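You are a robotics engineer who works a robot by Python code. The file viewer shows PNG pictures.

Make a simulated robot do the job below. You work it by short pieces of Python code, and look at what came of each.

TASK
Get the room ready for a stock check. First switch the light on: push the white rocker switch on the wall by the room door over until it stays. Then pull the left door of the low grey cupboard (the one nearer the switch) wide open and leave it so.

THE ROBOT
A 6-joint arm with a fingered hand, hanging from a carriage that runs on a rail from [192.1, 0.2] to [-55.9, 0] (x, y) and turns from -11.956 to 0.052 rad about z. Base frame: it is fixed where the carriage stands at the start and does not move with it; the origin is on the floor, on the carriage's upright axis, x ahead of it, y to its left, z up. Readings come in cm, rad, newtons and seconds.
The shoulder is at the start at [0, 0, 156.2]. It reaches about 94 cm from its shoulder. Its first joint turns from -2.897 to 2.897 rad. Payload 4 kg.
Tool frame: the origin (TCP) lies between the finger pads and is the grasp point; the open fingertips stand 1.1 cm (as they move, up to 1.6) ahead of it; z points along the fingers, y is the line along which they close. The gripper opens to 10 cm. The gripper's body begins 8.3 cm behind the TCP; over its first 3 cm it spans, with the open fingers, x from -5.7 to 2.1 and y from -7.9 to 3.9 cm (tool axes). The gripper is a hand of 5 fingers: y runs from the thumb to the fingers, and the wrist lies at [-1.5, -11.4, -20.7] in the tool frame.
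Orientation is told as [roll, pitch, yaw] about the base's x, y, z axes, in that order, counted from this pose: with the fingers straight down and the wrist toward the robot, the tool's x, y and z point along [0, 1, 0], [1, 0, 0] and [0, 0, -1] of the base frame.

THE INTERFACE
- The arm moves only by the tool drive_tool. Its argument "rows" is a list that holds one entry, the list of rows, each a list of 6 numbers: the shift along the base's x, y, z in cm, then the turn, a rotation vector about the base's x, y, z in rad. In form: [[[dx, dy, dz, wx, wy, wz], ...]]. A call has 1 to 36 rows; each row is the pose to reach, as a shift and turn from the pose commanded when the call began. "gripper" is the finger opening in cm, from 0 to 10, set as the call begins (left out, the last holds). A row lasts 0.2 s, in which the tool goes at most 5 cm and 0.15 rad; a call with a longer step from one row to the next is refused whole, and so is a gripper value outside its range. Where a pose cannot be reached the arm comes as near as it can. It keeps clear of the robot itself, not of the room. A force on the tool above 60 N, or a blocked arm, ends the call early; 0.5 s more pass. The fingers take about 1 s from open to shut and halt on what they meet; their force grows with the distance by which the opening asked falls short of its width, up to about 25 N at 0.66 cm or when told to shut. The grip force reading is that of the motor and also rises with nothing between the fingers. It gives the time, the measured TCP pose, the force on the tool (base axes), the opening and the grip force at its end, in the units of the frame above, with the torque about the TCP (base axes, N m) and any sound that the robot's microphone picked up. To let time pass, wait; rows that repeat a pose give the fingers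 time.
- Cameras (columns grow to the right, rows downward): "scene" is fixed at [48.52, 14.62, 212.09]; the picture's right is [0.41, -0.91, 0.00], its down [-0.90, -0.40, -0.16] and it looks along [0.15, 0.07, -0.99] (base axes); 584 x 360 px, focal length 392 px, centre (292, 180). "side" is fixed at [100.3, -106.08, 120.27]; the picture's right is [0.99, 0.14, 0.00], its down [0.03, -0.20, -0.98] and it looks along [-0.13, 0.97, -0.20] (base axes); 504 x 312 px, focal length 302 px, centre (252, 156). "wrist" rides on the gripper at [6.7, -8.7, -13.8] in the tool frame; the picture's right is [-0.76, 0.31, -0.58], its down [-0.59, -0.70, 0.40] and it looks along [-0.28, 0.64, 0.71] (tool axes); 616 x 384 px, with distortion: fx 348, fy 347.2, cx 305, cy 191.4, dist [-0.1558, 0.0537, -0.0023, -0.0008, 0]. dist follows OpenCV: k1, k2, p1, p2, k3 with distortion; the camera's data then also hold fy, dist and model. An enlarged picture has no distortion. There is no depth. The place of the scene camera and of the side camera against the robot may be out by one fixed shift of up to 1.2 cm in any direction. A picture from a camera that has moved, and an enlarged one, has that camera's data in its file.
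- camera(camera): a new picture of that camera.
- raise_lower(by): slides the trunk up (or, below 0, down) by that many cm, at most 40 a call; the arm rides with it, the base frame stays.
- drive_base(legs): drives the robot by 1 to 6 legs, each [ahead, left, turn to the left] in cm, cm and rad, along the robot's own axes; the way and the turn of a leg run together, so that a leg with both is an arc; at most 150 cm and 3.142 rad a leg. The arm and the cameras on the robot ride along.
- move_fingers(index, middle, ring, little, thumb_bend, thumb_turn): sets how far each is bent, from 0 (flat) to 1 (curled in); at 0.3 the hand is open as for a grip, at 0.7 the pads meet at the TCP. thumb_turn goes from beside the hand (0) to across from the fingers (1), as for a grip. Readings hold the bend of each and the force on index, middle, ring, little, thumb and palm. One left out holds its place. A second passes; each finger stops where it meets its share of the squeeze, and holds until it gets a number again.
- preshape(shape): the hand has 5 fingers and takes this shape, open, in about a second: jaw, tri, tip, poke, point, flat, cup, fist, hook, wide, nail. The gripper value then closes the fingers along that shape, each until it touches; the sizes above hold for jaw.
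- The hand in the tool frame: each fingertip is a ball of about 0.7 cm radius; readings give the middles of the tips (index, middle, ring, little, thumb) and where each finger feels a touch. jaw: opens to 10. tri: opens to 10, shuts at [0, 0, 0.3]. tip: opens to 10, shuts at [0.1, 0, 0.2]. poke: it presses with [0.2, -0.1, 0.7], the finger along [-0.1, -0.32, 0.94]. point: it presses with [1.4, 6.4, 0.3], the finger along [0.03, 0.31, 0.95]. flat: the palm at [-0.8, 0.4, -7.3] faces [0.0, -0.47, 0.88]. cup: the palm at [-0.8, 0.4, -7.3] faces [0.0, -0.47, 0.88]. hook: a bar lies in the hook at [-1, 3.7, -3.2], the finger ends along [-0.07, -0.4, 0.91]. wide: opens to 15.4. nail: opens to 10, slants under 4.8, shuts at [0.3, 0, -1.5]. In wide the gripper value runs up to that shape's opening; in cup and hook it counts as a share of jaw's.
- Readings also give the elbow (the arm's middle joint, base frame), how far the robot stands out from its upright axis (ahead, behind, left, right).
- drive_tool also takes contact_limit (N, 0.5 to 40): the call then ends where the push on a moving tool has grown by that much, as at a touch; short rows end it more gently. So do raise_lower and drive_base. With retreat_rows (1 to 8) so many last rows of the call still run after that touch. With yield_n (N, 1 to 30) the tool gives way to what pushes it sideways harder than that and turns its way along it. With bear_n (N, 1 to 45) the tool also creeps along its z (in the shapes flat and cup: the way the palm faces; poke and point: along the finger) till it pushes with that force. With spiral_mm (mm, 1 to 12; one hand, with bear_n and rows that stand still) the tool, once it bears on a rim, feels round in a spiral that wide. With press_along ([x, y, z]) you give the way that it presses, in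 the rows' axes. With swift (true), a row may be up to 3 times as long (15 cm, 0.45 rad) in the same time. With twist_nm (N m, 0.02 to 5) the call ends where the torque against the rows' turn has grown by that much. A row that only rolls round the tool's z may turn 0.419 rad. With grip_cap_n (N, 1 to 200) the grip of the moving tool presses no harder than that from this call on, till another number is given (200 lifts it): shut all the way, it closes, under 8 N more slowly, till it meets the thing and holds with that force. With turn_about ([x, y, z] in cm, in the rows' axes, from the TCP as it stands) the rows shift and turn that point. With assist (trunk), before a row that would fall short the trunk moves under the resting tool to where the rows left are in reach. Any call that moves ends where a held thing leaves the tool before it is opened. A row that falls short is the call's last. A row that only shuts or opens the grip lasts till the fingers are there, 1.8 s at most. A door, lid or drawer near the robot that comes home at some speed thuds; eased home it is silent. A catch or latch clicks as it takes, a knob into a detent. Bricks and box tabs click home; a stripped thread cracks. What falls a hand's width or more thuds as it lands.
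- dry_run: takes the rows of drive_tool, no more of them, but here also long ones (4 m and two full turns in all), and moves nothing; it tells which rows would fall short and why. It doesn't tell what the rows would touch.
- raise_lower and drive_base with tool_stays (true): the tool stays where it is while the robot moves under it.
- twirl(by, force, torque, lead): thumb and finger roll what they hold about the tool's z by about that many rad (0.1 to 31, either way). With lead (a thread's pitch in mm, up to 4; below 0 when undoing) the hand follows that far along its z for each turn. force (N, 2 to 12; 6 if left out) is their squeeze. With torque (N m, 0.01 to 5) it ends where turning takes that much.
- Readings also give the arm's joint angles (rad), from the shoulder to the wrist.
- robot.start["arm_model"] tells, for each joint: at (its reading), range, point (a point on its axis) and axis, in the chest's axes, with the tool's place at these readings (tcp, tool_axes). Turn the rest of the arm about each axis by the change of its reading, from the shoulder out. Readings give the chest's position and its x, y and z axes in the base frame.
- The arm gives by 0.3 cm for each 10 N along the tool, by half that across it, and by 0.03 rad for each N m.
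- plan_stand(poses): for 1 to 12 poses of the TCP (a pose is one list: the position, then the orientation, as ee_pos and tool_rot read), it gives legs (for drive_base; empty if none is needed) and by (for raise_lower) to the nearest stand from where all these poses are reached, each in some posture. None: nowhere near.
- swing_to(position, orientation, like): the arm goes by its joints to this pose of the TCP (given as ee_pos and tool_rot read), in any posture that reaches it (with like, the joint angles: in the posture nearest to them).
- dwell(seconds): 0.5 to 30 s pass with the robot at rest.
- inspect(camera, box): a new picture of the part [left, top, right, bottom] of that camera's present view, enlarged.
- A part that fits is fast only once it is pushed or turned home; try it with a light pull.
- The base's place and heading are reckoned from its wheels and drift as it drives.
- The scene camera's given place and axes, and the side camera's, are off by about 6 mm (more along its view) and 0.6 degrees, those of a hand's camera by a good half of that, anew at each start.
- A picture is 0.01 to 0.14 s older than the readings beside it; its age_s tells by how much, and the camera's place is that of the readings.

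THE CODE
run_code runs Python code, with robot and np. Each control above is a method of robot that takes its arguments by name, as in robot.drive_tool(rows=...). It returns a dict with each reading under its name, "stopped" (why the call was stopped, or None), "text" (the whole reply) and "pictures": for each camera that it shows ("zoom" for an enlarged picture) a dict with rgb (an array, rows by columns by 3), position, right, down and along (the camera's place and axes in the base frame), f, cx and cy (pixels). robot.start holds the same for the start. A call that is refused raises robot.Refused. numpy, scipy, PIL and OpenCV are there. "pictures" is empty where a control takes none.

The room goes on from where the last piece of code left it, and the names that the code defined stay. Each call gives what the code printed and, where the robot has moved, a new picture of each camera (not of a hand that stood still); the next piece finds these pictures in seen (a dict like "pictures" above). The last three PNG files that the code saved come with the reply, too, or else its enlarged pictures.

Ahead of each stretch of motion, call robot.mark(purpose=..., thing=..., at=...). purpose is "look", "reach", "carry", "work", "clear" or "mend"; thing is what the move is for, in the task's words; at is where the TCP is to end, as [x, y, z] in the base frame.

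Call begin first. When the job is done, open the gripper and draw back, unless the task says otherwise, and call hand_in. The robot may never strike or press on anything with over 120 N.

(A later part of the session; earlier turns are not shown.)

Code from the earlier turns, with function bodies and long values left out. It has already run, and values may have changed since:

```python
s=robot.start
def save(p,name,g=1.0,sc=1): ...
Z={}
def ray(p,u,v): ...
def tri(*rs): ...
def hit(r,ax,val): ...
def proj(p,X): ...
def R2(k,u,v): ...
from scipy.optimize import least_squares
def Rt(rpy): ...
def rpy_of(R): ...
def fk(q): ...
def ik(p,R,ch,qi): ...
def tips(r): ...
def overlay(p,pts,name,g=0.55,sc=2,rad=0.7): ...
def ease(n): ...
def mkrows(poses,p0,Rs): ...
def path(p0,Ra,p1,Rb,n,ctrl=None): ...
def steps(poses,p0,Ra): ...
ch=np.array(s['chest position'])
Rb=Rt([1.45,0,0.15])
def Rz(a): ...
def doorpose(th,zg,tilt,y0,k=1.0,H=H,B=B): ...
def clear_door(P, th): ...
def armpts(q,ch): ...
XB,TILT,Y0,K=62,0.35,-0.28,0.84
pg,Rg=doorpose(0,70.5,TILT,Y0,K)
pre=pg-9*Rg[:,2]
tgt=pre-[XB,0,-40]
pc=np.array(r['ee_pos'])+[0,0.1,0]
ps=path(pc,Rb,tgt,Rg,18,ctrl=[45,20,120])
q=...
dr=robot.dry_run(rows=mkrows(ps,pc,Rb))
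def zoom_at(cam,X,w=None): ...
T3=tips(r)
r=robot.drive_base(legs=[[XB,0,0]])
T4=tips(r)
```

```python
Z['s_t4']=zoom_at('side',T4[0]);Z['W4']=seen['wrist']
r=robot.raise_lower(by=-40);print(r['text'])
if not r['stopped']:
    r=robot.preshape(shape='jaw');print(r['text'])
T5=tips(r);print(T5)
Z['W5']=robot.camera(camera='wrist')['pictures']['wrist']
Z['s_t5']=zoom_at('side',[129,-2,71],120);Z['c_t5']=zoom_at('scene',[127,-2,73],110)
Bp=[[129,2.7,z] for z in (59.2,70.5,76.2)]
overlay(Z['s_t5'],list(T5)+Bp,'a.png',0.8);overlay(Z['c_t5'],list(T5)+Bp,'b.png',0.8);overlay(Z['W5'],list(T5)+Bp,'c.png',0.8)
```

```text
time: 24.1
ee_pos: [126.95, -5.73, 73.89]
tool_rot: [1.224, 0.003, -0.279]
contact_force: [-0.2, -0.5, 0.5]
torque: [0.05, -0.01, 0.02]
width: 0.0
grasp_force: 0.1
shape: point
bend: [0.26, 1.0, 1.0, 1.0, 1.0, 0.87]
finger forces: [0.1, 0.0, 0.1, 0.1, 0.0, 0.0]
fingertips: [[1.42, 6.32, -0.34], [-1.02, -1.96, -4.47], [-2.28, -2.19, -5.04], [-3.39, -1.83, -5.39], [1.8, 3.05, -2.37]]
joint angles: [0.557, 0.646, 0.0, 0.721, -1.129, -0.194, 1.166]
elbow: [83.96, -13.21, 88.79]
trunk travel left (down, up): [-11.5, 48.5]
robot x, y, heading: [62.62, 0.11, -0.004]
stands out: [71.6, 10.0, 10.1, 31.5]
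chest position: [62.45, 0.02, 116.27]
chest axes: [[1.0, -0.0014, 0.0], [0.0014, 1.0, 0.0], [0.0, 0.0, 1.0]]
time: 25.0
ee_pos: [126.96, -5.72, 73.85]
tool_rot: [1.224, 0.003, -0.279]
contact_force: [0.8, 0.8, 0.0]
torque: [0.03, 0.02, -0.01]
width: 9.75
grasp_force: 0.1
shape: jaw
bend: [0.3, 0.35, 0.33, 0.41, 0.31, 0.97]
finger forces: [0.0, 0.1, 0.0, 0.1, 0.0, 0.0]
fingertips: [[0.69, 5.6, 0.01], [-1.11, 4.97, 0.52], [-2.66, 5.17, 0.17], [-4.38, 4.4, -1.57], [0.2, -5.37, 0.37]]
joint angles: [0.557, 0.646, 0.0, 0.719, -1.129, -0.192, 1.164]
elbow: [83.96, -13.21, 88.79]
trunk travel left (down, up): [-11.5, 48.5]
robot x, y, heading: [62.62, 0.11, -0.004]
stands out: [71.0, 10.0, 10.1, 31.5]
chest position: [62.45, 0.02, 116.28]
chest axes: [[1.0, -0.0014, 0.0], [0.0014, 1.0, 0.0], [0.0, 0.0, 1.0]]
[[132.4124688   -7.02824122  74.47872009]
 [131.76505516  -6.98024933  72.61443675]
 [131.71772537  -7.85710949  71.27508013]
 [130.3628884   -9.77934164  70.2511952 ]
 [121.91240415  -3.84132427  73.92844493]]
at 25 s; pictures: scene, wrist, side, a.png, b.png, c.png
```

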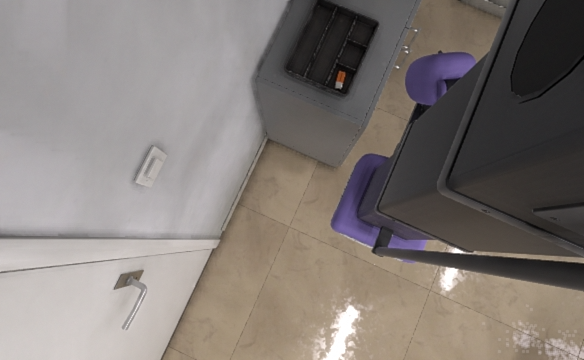

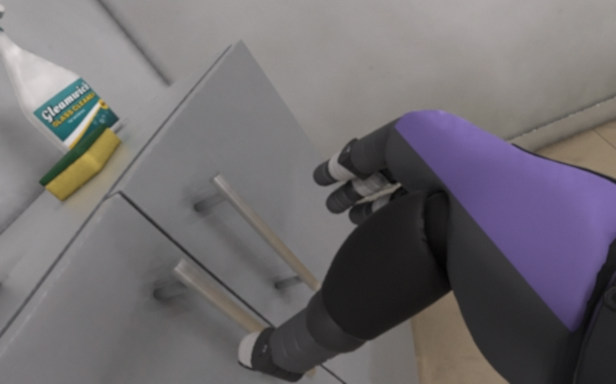

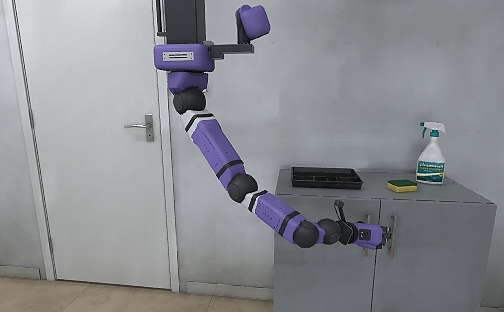

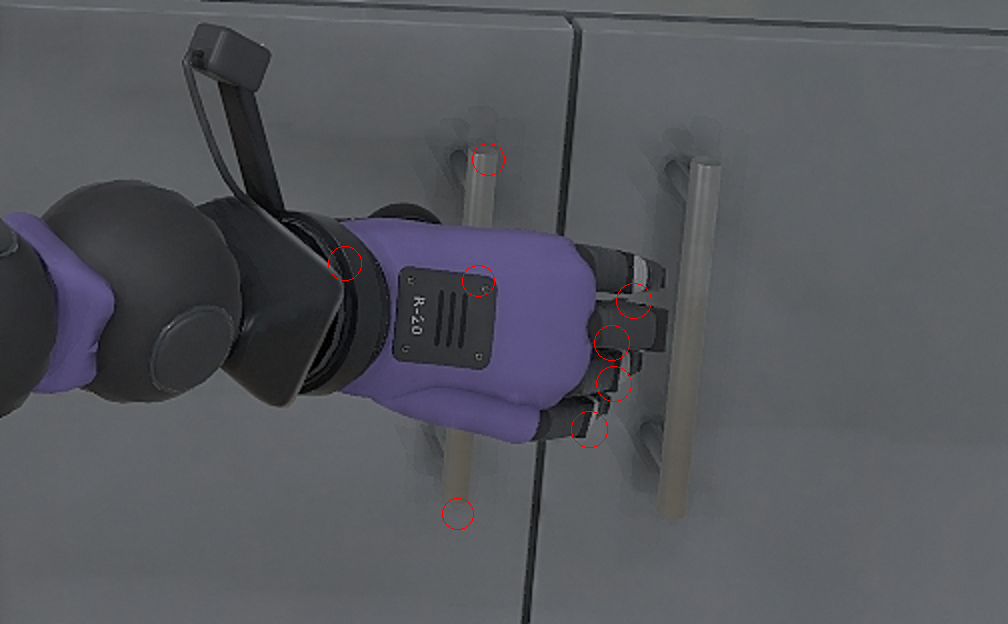

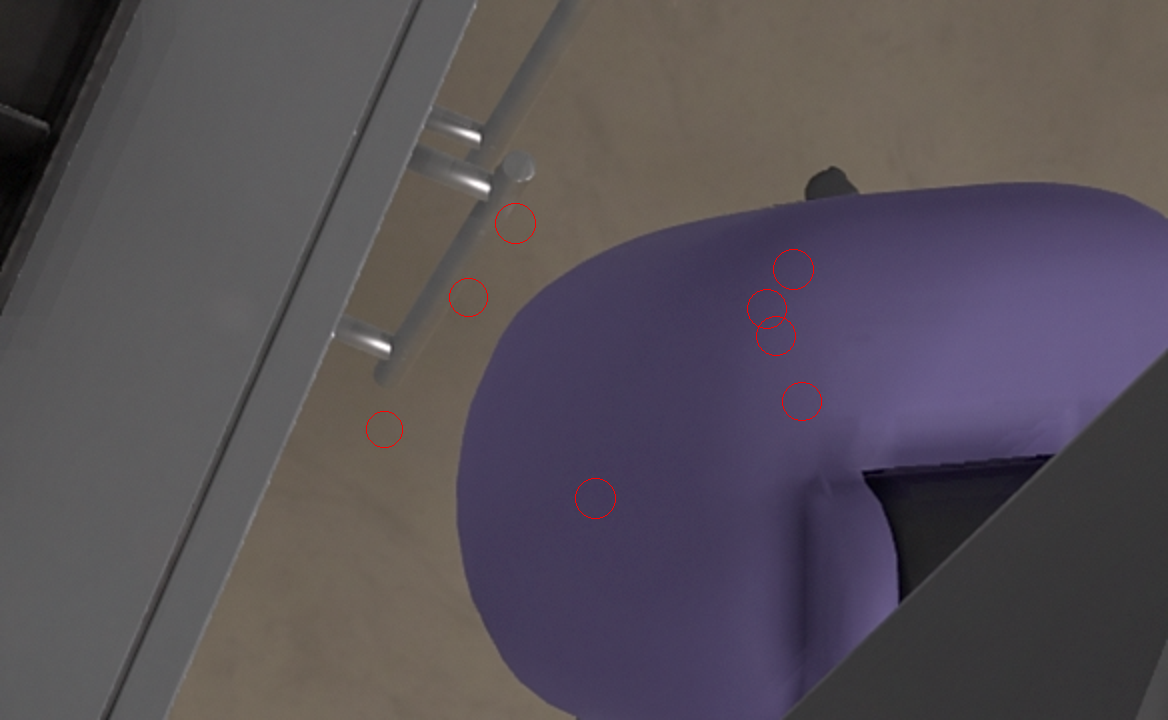

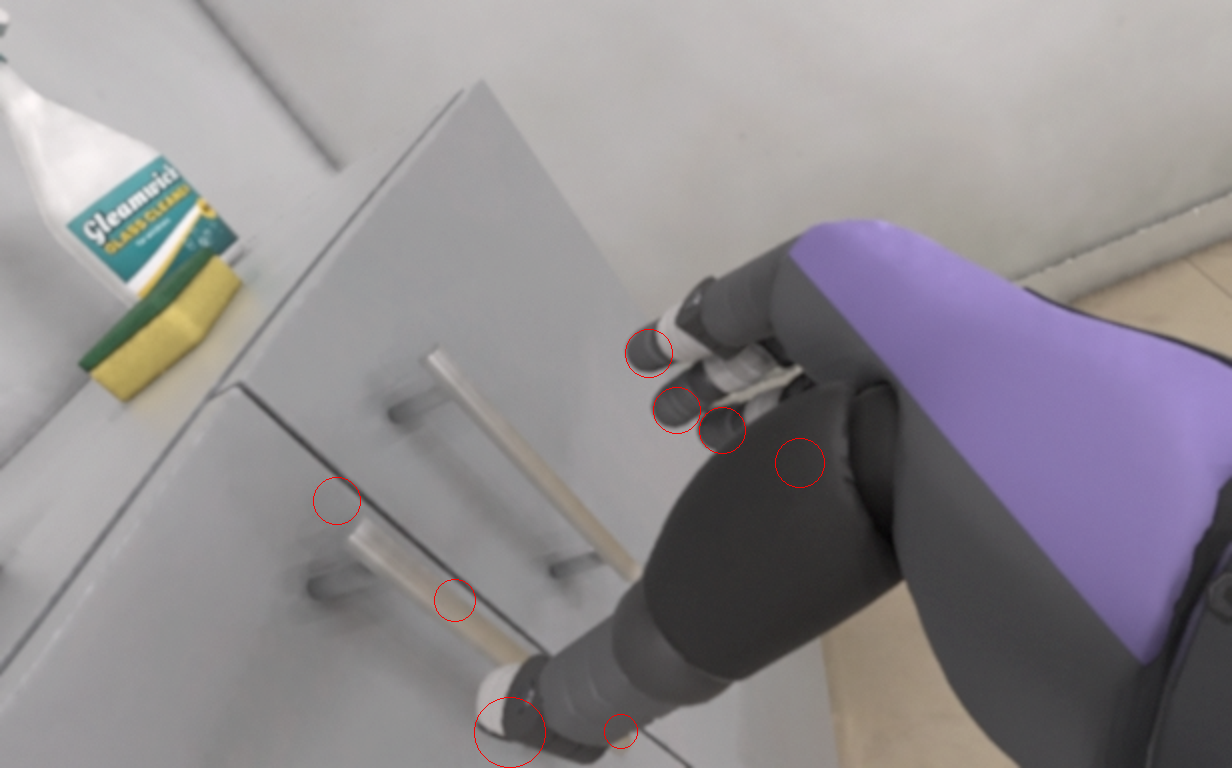

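```python
feat=[((129.66,3.45,76.79),(358,533)),((139.02,3.49,76.84),(432,353)),((134.37,7.46,81.19),(241,384)),((174.36,7.7,81.4),(483,80))]
def f(t): return np.concatenate([proj_f(Z['W5'],np.array(X)+t)*2-uv for X,uv in feat])
def proj_f(p,X):
    X=np.array(X,float)-p['position'];z=X@p['along']
    x,y=X@p['right']/z,X@p['down']/z
    if p.get('dist') is not None:
        k1,k2,p1,p2,k3=p['dist'];r2=x*x+y*y;k=1+k1*r2+k2*r2*r2
        x,y=x*k+2*p1*x*y+p2*(r2+2*x*x),y*k+p1*(r2+2*y*y)+2*p2*x*y
        return np.array([p['cx']+p['f']*x,p['cy']+p['fy']*y])
    return np.array([p['cx']+p['f']*x,p['cy']+p['f']*y])
o=least_squares(f,[0,0,0]);print('shift',o.x,o.fun.round(1),'L top',np.array(feat[0][0])+o.x)
print('R top, two wrist views',tri(R2('W5',432,353),ray(Z['W4'],395,369)))
t,e=tri(R2('s_t5',648,275),R2('c_t5',829,190));print('index',t,e,t-T5[0])
t,e=tri(R2('s_t3',521,292),R2('c_t3',620,312));print('index3',t,e,t-T3[0])
Z['w5z']=robot.inspect(camera='wrist',box=[80,150,340,312])['pictures']['zoom']
save(Z['w5z'],'a.png',1,2);save(Z['W4'],'b.png',1,2)
overlay(Z['s_t4'],T4[:1],'c.png',0.8)
```

```text
shift [-0.83152159 -0.45776835 -1.82988068] [-1.1 -1.1  1.3  0.2  1.5  2.5 -2.8 -3.3] L top [128.82847841   2.99223165  74.96011932]
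R top, two wrist views (array([137.76,   2.95,  75.2 ]), [0.16, 0.16])
index [133.71  -6.76  75.98] [0.9, 0.9] [1.2975312  0.26824122 1.50127991]
index3 [ 71.69  -7.28 115.98] [0.33, 0.33] [ 0.85399142 -0.10614713  0.66145697]
at 25 s; pictures: a.png, b.png, c.png
```

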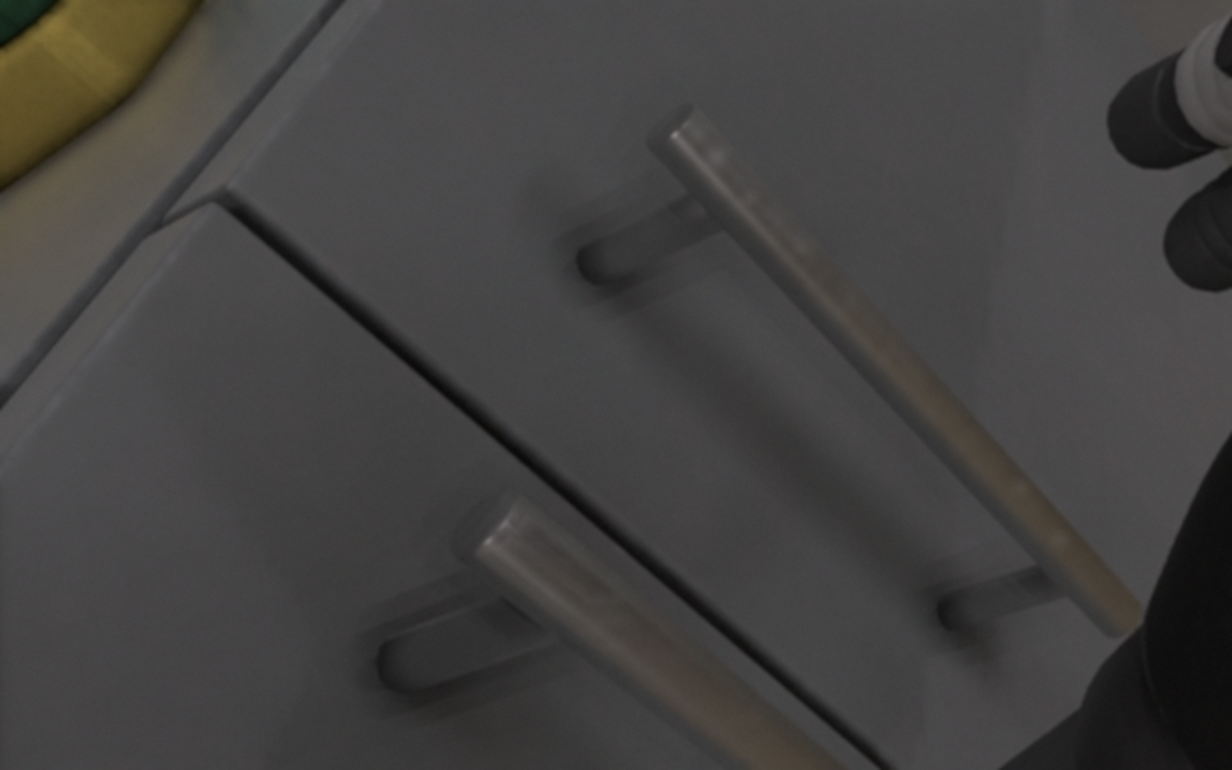

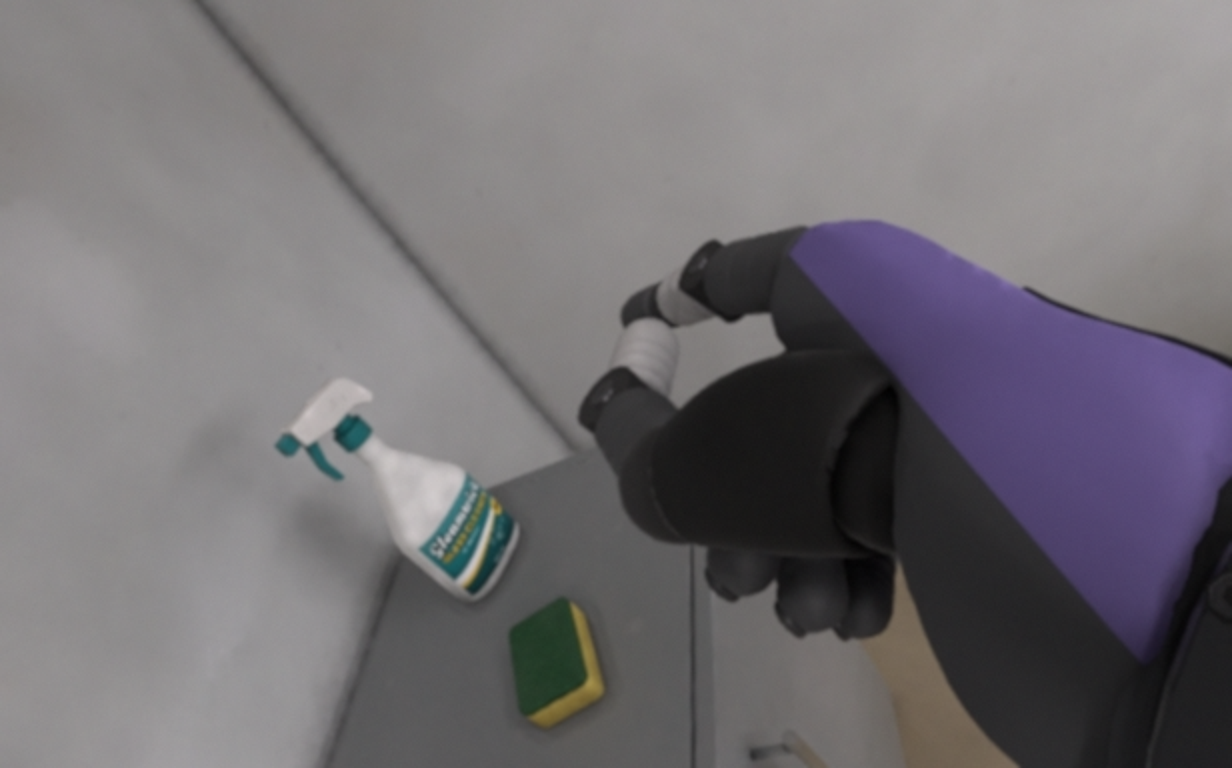

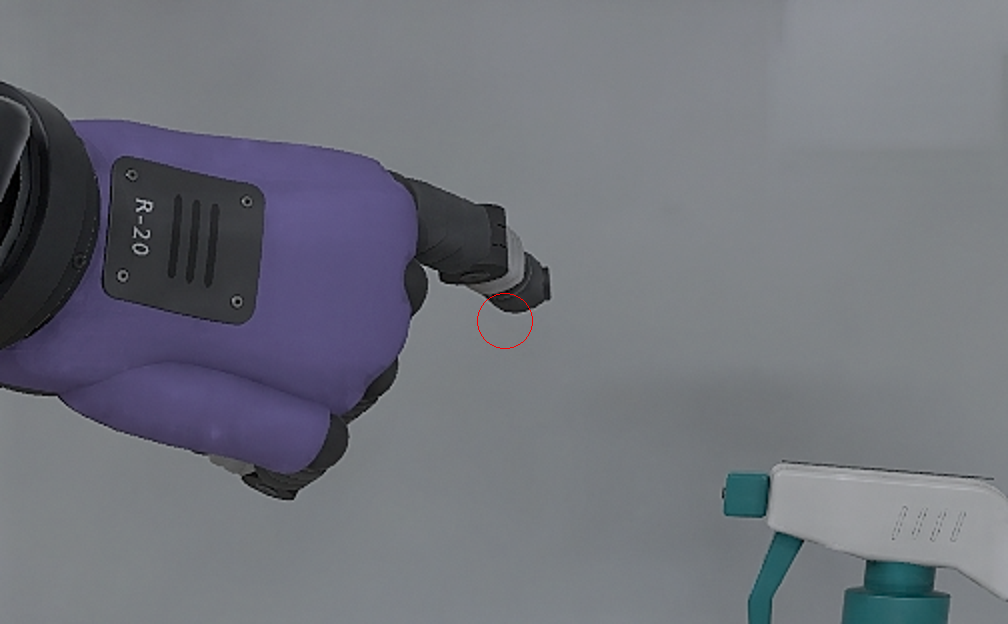

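```python
B=np.array([128.55,3.0]);ZG=69.3
pc=np.array(r['ee_pos']);Rc=Rt(r['tool_rot'])
a=np.array([np.sin(0.279),np.cos(0.279),0])
pg=np.r_[B,ZG]+0.8*a
ps=path(pc,Rc,pg,Rc,9)
print(pg,robot.dry_run(rows=mkrows(ps,pc,Rc))['text'])
robot.mark(purpose='reach',thing='left door handle of the low grey cupboard',at=[float(x) for x in pg])
r=robot.drive_tool(rows=mkrows(ps,pc,Rc),gripper=4.5);print(r['text'])
T6=tips(r);print(T6)
Z['W6']=robot.camera(camera='wrist')['pictures']['wrist']
Z['c_t6']=zoom_at('scene',[129,2,73]);Z['s_t6']=zoom_at('side',[129,2,70])
Bp=[[*B,z] for z in (58.2,69.3,75.1)]
overlay(Z['s_t6'],list(T6)+Bp,'a.png',0.8);overlay(Z['c_t6'],[],'b.png',0.8);overlay(Z['W6'],list(T6)+Bp,'c.png',0.8)
```

```text
[128.77031556   3.76906505  69.3       ] every row is in reach
fingertips at the last pose, as now bent (base frame): [[134.2, 2.6, 69.9], [133.6, 2.6, 68.0], [133.6, 1.7, 66.6], [132.3, -0.2, 65.6], [123.8, 5.8, 69.3]]
time: 27.3
ee_pos: [128.79, 3.81, 69.35]
tool_rot: [1.224, 0.003, -0.279]
contact_force: [-0.2, -0.3, -0.3]
torque: [0.02, 0.01, -0.01]
width: 4.54
grasp_force: 0.1
shape: jaw
bend: [0.52, 0.52, 0.52, 0.53, 0.52, 1.0]
finger forces: [0.0, 0.0, 0.1, 0.0, 0.0, 0.0]
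fingertips: [[0.59, 2.92, 0.46], [-0.99, 3.01, 0.36], [-2.72, 2.93, 0.01], [-4.36, 3.06, -1.18], [0.04, -3.1, 0.32]]
joint angles: [0.361, 0.6, 0.0, 0.649, -0.929, -0.089, 1.091]
elbow: [85.0, -8.41, 87.88]
joints allow a turn about the tool's z of: [1.396, 0.0]
trunk travel left (down, up): [-11.5, 48.5]
robot x, y, heading: [62.62, 0.11, -0.004]
stands out: [71.5, 9.6, 10.1, 22.1]
chest position: [62.44, 0.01, 116.28]
chest axes: [[1.0, -0.0015, -0.0001], [0.0015, 1.0, -0.0001], [0.0001, 0.0001, 1.0]]
[[131.77258951   3.61418722  69.73976557]
 [131.68112904   2.98393647  68.28755382]
 [131.34729097   2.12551241  66.779754  ]
 [131.00726395   0.47891305  65.64146926]
 [125.89630503   4.96615944  69.28815525]]
at 27 s; pictures: scene, wrist, side, a.png, b.png, c.png
```

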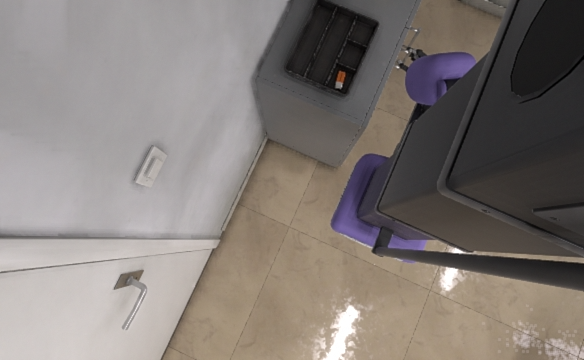

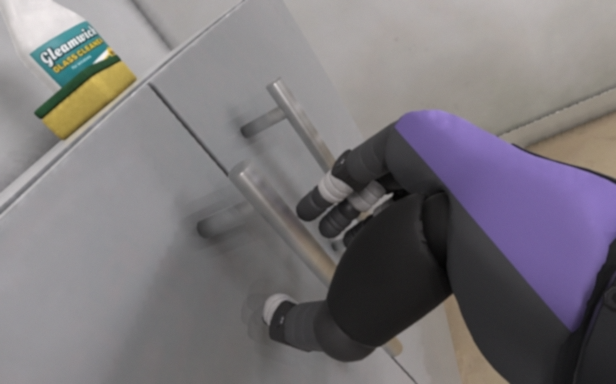

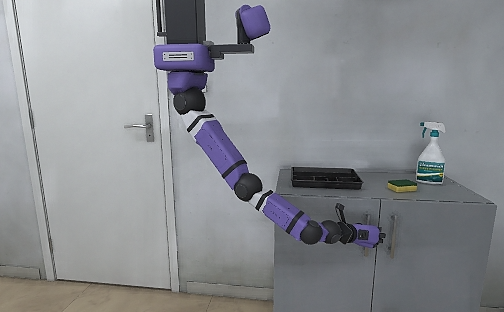

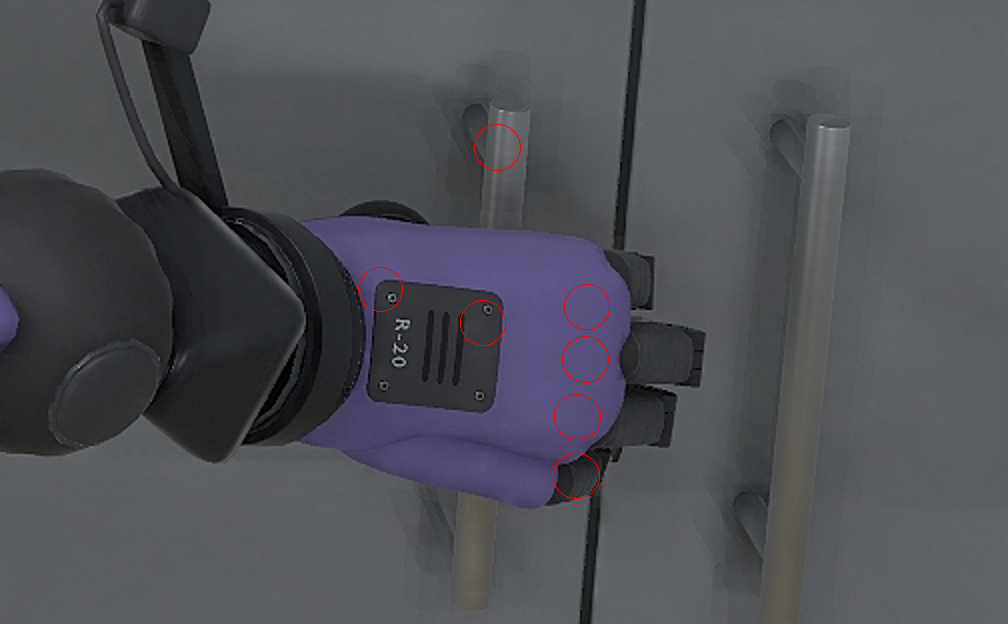

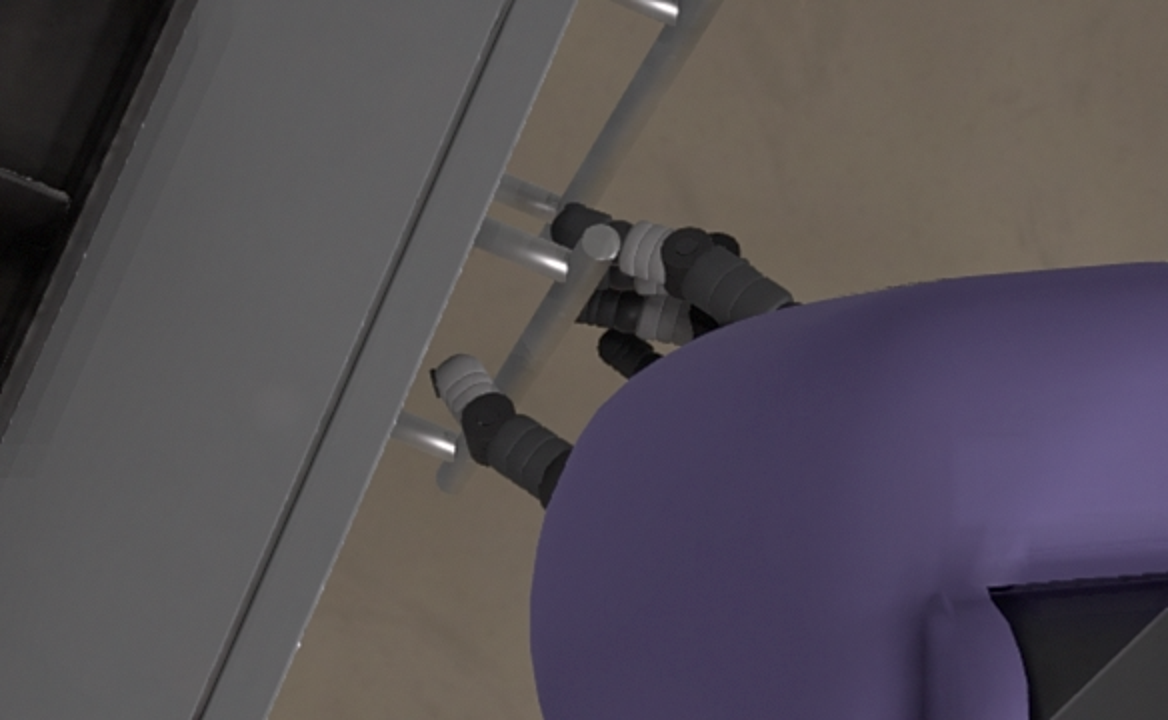

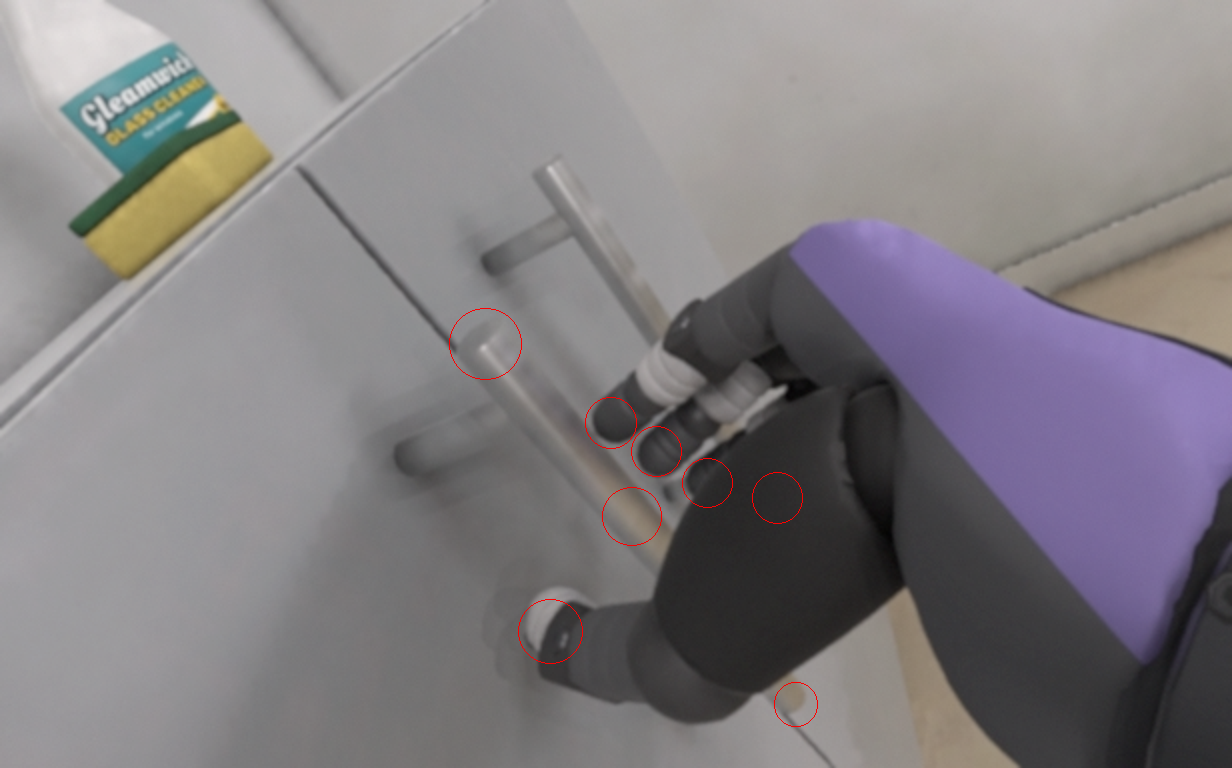

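```python
print('L top',tri(R2('W5',358,533),R2('W6',479,337)),'R top',tri(R2('W5',432,353),R2('W6',547,166)))
robot.mark(purpose='reach',thing='left door handle of the low grey cupboard',at=[float(x) for x in pg])
r=robot.drive_tool(rows=[[[0,0,0,0,0,0]]],gripper=0);print(r['text'])
print(tips(r))
save(zoom_at('scene',[129,2,73]),'b.png',0.7,2)
```

```text
L top (array([128.97,   3.22,  74.95]), [0.16, 0.16]) R top (array([138.57,   3.37,  74.92]), [0.05, 0.05])
time: 29.4
ee_pos: [128.83, 3.93, 69.25]
tool_rot: [1.224, 0.003, -0.279]
contact_force: [1.1, 1.6, 0.4]
mean force: [0.43, 0.03, -0.15]
torque: [-0.06, -0.05, -0.04]
width: 0.59
grasp_force: 25.1
shape: jaw
bend: [0.71, 0.7, 0.68, 0.72, 0.69, 1.0]
finger forces: [1.2, 0.9, 1.5, 0.0, 3.9, 0.0]
fingertips: [[0.59, 0.55, 0.11], [-1.07, 0.69, 0.43], [-2.78, 1.02, 0.06], [-4.31, 0.52, -1.21], [0.0, -0.84, 0.17]]
touch: [[0.57, 0.41, -1.03], [-1.18, 0.33, -0.23], [-2.84, 0.56, 0.05], -, [-0.08, -0.73, -0.73]]
joint angles: [0.36, 0.597, 0.0, 0.654, -0.929, -0.091, 1.093]
elbow: [84.88, -8.42, 87.77]
joints allow a turn about the tool's z of: [1.396, 0.0]
trunk travel left (down, up): [-11.5, 48.5]
robot x, y, heading: [62.62, 0.11, -0.004]
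stands out: [69.8, 9.6, 10.1, 22.0]
chest position: [62.45, 0.02, 116.28]
chest axes: [[1.0, -0.0014, 0.0001], [0.0014, 1.0, 0.0], [-0.0001, 0.0, 1.0]]
[[129.44393789   4.07033592  69.76583534]
 [129.50120655   3.78007804  68.09548487]
 [129.55827846   2.79717449  66.61206201]
 [128.60256859   1.28757873  65.60630891]
 [128.06634856   4.31507501  69.19473953]]
at 29 s; pictures: scene, wrist, side, b.png
```

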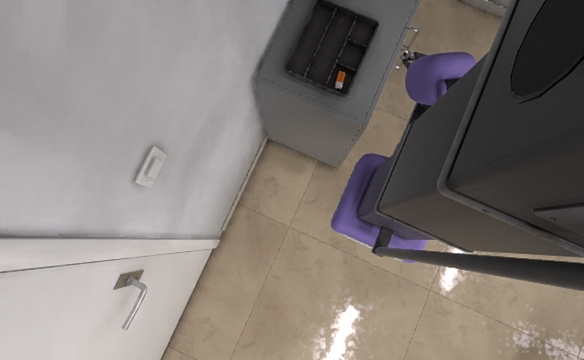

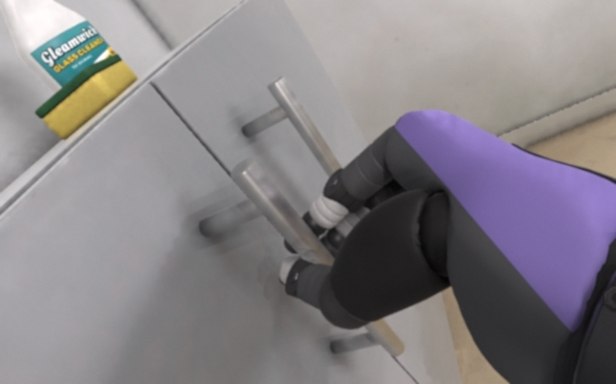

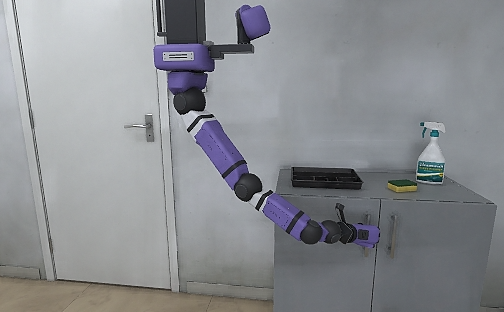

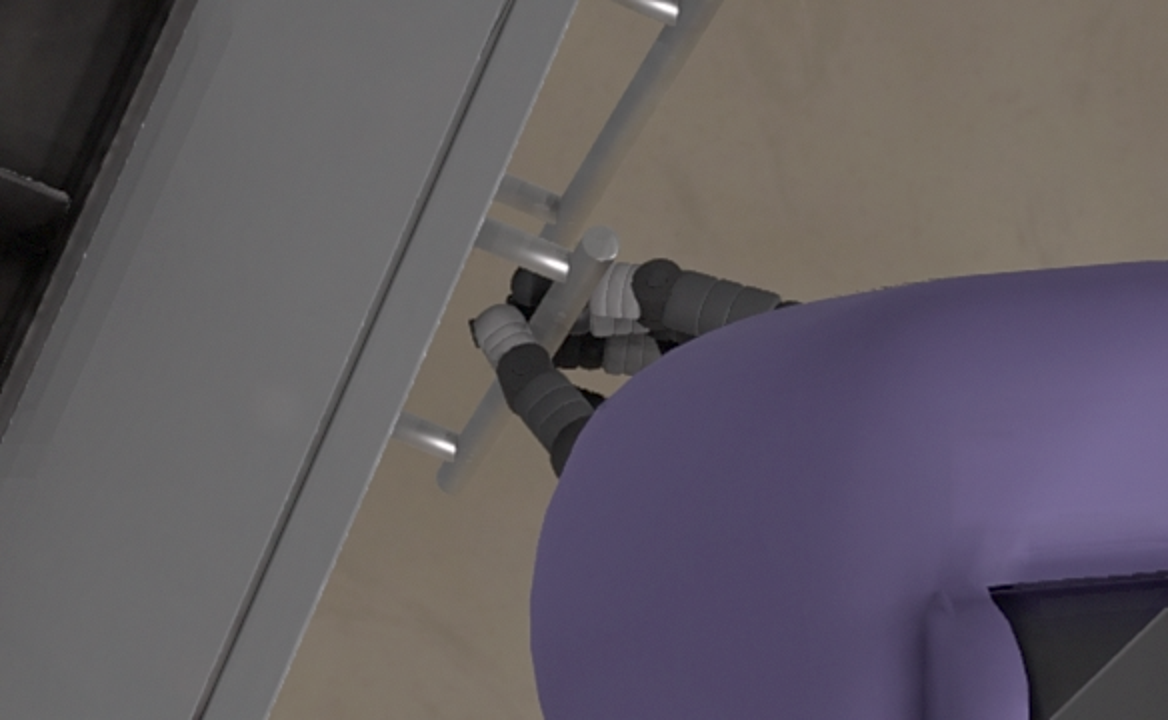

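```python
B=np.array([128.7,3.15]);H=np.array([93.9,7.8])
pG=np.array(r['ee_pos']);RGp=Rt(r['tool_rot']);offT=pG-np.r_[B,pG[2]]
def arcpose(th,H=H,K=K):
    b=H+Rz(-th)[:2,:2]@(B-H)
    return np.r_[b,pG[2]]+Rz(-K*th)@offT,Rz(-K*th)@RGp
ths=np.radians([0.6,1.3,2.2,3.3,4.8,6.8,9.3,12.3,15.8,19.5,23.3,27,30.6,34,36.8,38.8,40])
ps=[arcpose(t) for t in ths]
print(robot.dry_run(rows=mkrows(ps,pG,RGp))['text'])
robot.mark(purpose='work',thing='left door of the low grey cupboard',at=[float(x) for x in ps[-1][0]])
r=robot.drive_tool(rows=mkrows(ps,pG,RGp));print(r['text']);print(ps[-1][0],rpy_of(ps[-1][1]))
Z['c7']=robot.inspect(camera='scene',box=[300,30,480,141])['pictures']['zoom'];save(Z['c7'],'b.png',0.8,2)
```

```text
every row is in reach
fingertips at the last pose, as now bent (base frame): [[118.7, -17.9, 69.8], [118.5, -18.1, 68.1], [118.0, -19.0, 66.6], [116.4, -19.7, 65.6], [117.7, -16.9, 69.2]]
time: 33.3
ee_pos: [118.4, -18.12, 69.34]
tool_rot: [1.223, 0.0, -0.87]
contact_force: [6.8, -8.2, 0.7]
torque: [0.0, -0.03, 0.13]
width: 0.0
grasp_force: 25.5
shape: jaw
bend: [0.71, 0.72, 0.7, 0.72, 0.73, 1.0]
finger forces: [11.3, 5.0, 3.9, 1.6, 17.6, 0.0]
fingertips: [[0.75, 0.61, 0.2], [-1.32, 0.29, 0.24], [-2.72, 0.9, -0.09], [-4.26, 0.33, -1.33], [0.0, -0.16, 0.09]]
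touch: [[0.65, 0.61, -1.8], [-1.31, 0.42, -0.63], [-2.82, 0.58, -0.37], [-4.12, 0.05, -0.81], [-0.01, -0.2, -0.76]]
joint angles: [0.721, 0.143, 0.0, 1.379, -0.74, -0.241, 1.326]
elbow: [69.38, -5.84, 80.19]
joints allow a turn about the tool's z of: [1.222, -0.698]
trunk travel left (down, up): [-11.5, 48.5]
robot x, y, heading: [62.62, 0.11, -0.004]
stands out: [57.7, 9.9, 10.0, 27.2]
chest position: [62.57, -0.14, 116.34]
chest axes: [[1.0, -0.0015, 0.0009], [0.0015, 1.0, -0.0013], [-0.0009, 0.0013, 1.0]]
[118.10930941 -17.55337781  69.25      ] [ 1.224       0.003      -0.86543063]
at 33 s; pictures: scene, wrist, side, b.png
```

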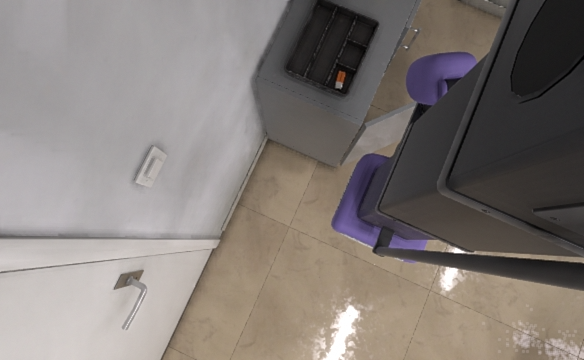

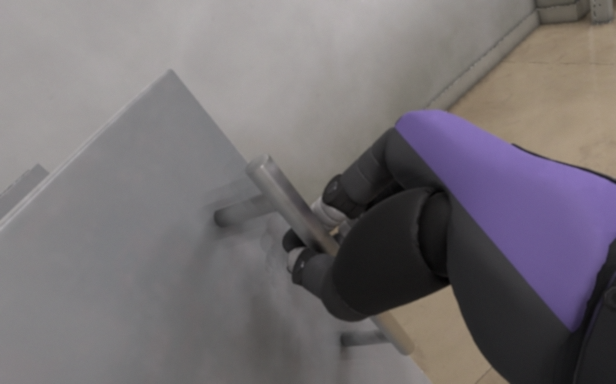

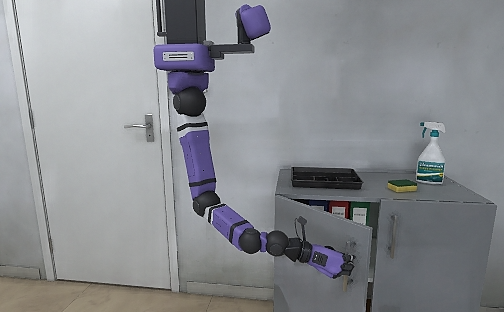

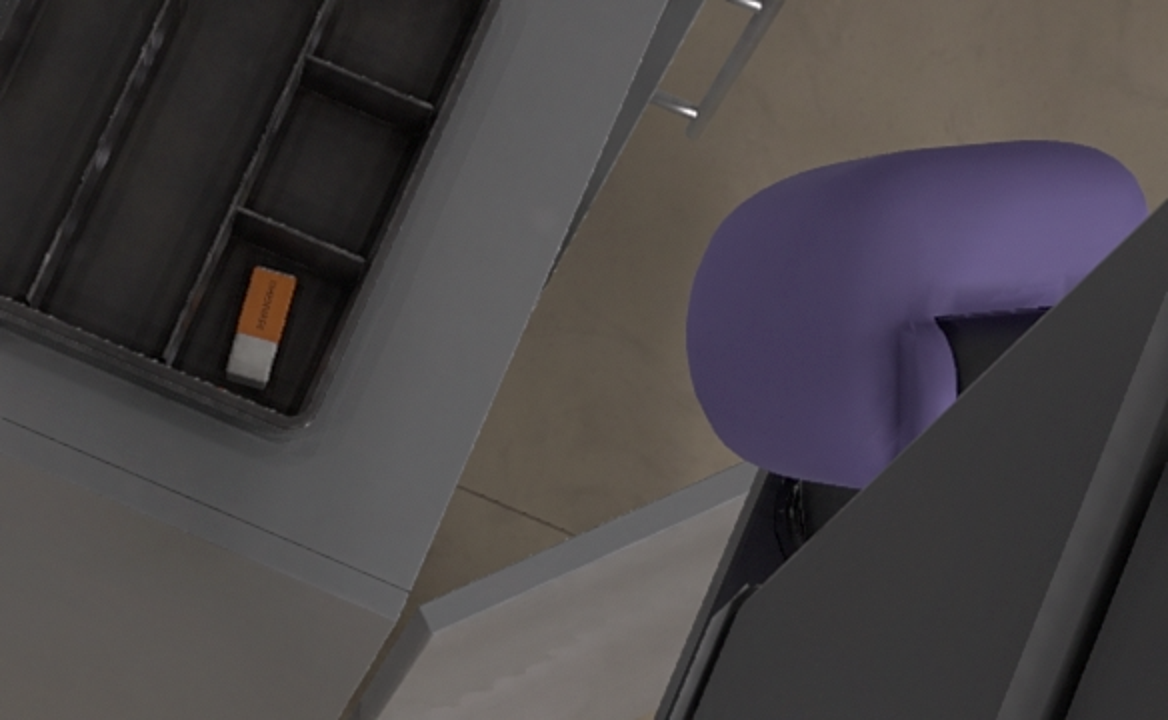

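```python
zt=80.9
print('front corner before',hit(R2('c_cb',549,513),2,zt),'now',hit(R2('c7',432,632),2,zt),'back corner now',hit(R2('c7',420,606),2,zt),'carcass corner',hit(R2('c7',398,619),2,zt+0.2))
e0=hit(R2('c_h',651,286),2,zt)-hit(R2('c_cb',549,513),2,zt);e1=hit(R2('c7',745,493),2,zt)-hit(R2('c7',432,632),2,zt)
ang=np.arctan2(e0[1],e0[0])-np.arctan2(e1[1],e1[0]);print('door angle',np.degrees(ang))
Z['W7']=seen['wrist']
b6=hit(ray(Z['W6'],239.5,168.5),2,74.95);b7=hit(ray(Z['W7'],258,164),2,74.95);print(b6,b7)
M=Rz(-ang)[:2,:2];print('hinge from bar',np.linalg.solve(np.eye(2)-M,b7[:2]-M@b6[:2]))
print('radii',[(h,round(np.linalg.norm(b6[:2]-h),2),round(np.linalg.norm(b7[:2]-h),2)) for h in ([93.9,7.8],[93.6,7.0],[93.6,6.5])])
```

```text
front corner before [94.9   7.27 80.9 ] now [95.21  7.29 80.9 ] back corner now [96.28  8.42 80.9 ] carcass corner [95.06  9.23 81.1 ]
door angle 41.5361163980244
[129.31   3.49  74.95] [117.74 -19.36  74.95]
hinge from bar [93.3978913   7.31973294]
radii [([93.9, 7.8], np.float64(35.67), np.float64(36.14)), ([93.6, 7.0], np.float64(35.88), np.float64(35.74)), ([93.6, 6.5], np.float64(35.84), np.float64(35.38))]
at 33 s; pictures: none, as the robot has not moved
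```

```python
pc,Rc=ps[-1]
H2=np.array([93.5,6.6])
v0=B-H2;bnow=pc[:2]-(Rz(-K*np.radians(40))@offT)[:2]-H2
th0=np.arctan2(v0[1],v0[0])-np.arctan2(bnow[1],bnow[0]);print(np.degrees(th0),arcpose(th0,H2)[0],pc)
ths=th0+(np.radians(85)-th0)*ease(14)
ps2=[arcpose(t,H2) for t in ths];print(steps(ps2,pc,Rc))
dr=robot.dry_run(rows=mkrows(ps2+[arcpose(np.radians(t),H2) for t in (90,95,100)],pc,Rc));print(dr['text'])
if 'every row is in reach' in dr['text']:
    robot.mark(purpose='work',thing='left door of the low grey cupboard',at=[float(x) for x in ps2[-1][0]])
    r=robot.drive_tool(rows=mkrows(ps2,pc,Rc));print(r['text']);print(ps2[-1][0],rpy_of(ps2[-1][1]))
    Z['c8']=robot.inspect(camera='scene',box=[300,70,480,181])['pictures']['zoom'];save(Z['c8'],'b.png',0.8,2)
```

```text
40.179120288283876 [118.70946995 -18.16990126  69.25      ] [118.10930941 -17.55337781  69.25      ]
(np.float64(2.455507135792533), np.float64(0.0584309233484035))
every row is in reach
fingertips at the last pose, as now bent (base frame): [[85.0, -28.2, 69.8], [84.4, -27.8, 67.9], [83.7, -28.3, 66.7], [82.0, -27.4, 65.6], [84.8, -27.4, 69.2]]
time: 36.5
ee_pos: [93.85, -28.68, 69.22]
tool_rot: [1.217, 0.002, -1.525]
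contact_force: [0.7, -0.4, 2.7]
torque: [-0.07, 0.05, -0.02]
width: 0.0
grasp_force: 25.1
shape: jaw
bend: [0.72, 0.73, 0.71, 0.73, 0.7, 1.0]
finger forces: [3.4, 1.2, 2.4, 1.2, 2.3, 0.0]
fingertips: [[0.7, 0.34, 0.13], [-0.86, 0.0, 0.2], [-2.63, 0.62, -0.08], [-4.09, 0.2, -1.25], [0.09, -0.45, 0.18]]
touch: [[0.65, 0.25, -1.77], [-0.71, 0.37, -1.24], [-2.75, 0.26, -0.42], [-4.01, -0.02, -0.89], [0.09, -0.78, -1.82]]
joint angles: [1.236, -0.384, 0.0, 1.897, -0.599, -0.232, 1.319]
elbow: [59.1, 10.03, 80.5]
joints allow a turn about the tool's z of: [0.873, -1.047]
trunk travel left (down, up): [-11.5, 48.5]
robot x, y, heading: [62.62, 0.11, -0.004]
stands out: [33.0, 9.7, 16.7, 33.3]
chest position: [62.54, 0.05, 116.42]
chest axes: [[1.0, -0.0015, 0.0001], [0.0015, 1.0, -0.0001], [-0.0001, 0.0001, 1.0]]
[ 93.91173451 -28.64116232  69.25      ] [ 1.224       0.003      -1.52516509]
at 36 s; pictures: scene, wrist, side, b.png
```

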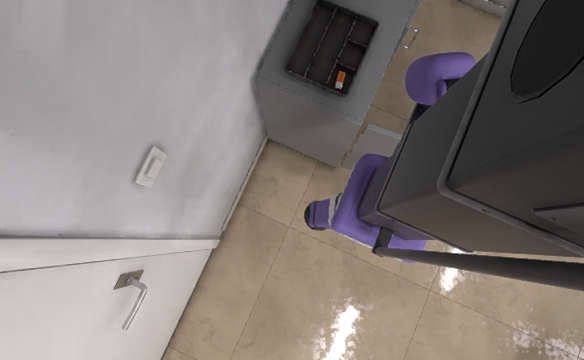

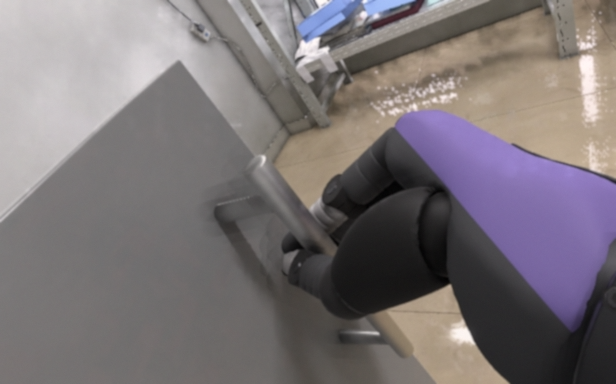

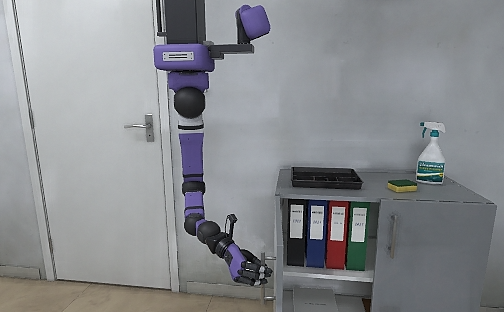

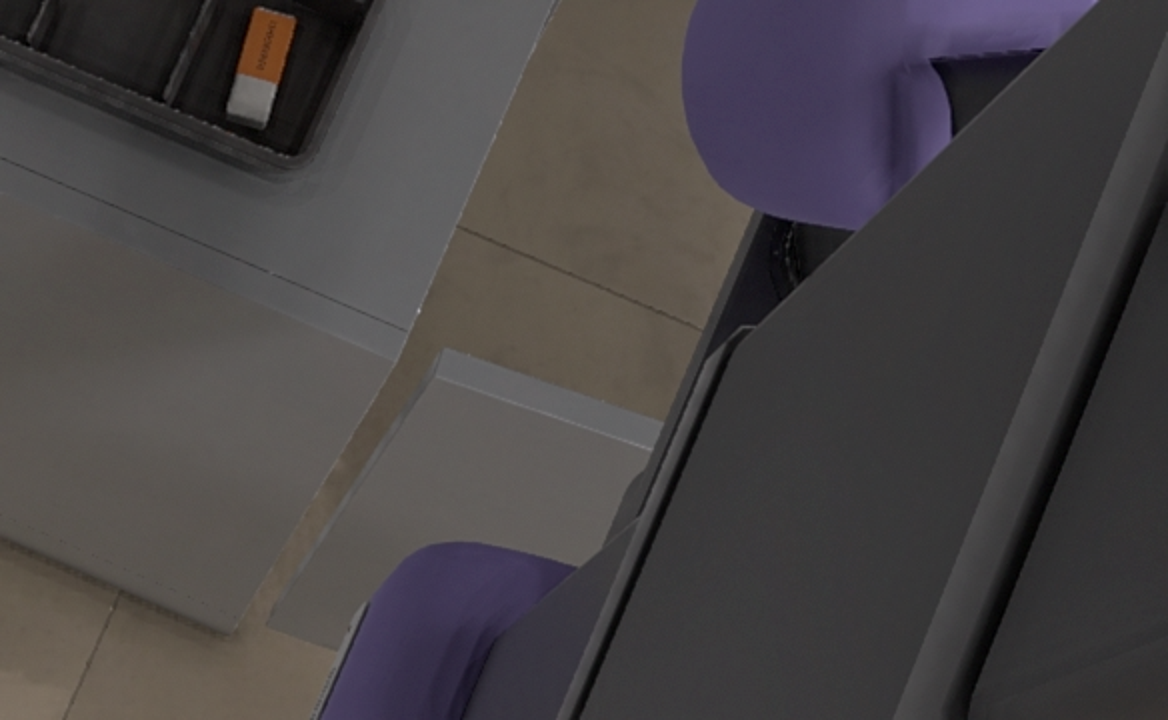

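```python
pc,Rc=ps2[-1]
ps3=[arcpose(np.radians(t),H2) for t in np.linspace(85,98,17)[1:]]
robot.mark(purpose='work',thing='left door of the low grey cupboard',at=[float(x) for x in ps3[-1][0]])
r=robot.drive_tool(rows=mkrows(ps3,pc,Rc),contact_limit=6);print(r['text']);print(ps3[-1][0],rpy_of(ps3[-1][1]))
Z['c9']=robot.inspect(camera='scene',box=[300,70,480,181])['pictures']['zoom'];save(Z['c9'],'b.png',0.8,2)
```

```text
time: 40.2
ee_pos: [85.96, -27.91, 69.33]
tool_rot: [1.223, -0.002, -1.718]
contact_force: [-0.5, -1.4, 1.0]
torque: [-0.08, 0.13, 0.04]
width: 0.0
grasp_force: 25.1
shape: jaw
bend: [0.72, 0.74, 0.71, 0.73, 0.7, 1.0]
finger forces: [4.9, 2.8, 1.9, 3.4, 7.9, 0.1]
fingertips: [[0.7, 0.34, 0.13], [-1.07, -0.24, 0.24], [-2.73, 0.51, -0.01], [-4.09, 0.2, -1.25], [-0.02, -0.24, 0.15]]
touch: [[0.7, 0.21, -1.81], [-1.25, 0.29, -1.2], [-2.84, 0.23, -0.53], [-4.09, -0.03, -1.01], [-0.05, -0.93, -1.83]]
joint angles: [1.543, -0.553, 0.0, 1.988, -0.703, -0.171, 1.264]
elbow: [62.12, 15.84, 82.52]
joints allow a turn about the tool's z of: [0.873, -0.873]
trunk travel left (down, up): [-11.5, 48.5]
robot x, y, heading: [62.62, 0.11, -0.004]
stands out: [31.8, 9.4, 22.6, 31.3]
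chest position: [62.52, 0.04, 116.42]
chest axes: [[1.0, -0.0014, -0.0001], [0.0014, 1.0, -0.0001], [0.0001, 0.0001, 1.0]]
[ 85.97505857 -27.80188331  69.25      ] [ 1.224       0.003      -1.71575504]
at 40 s; pictures: scene, wrist, side, b.png
```

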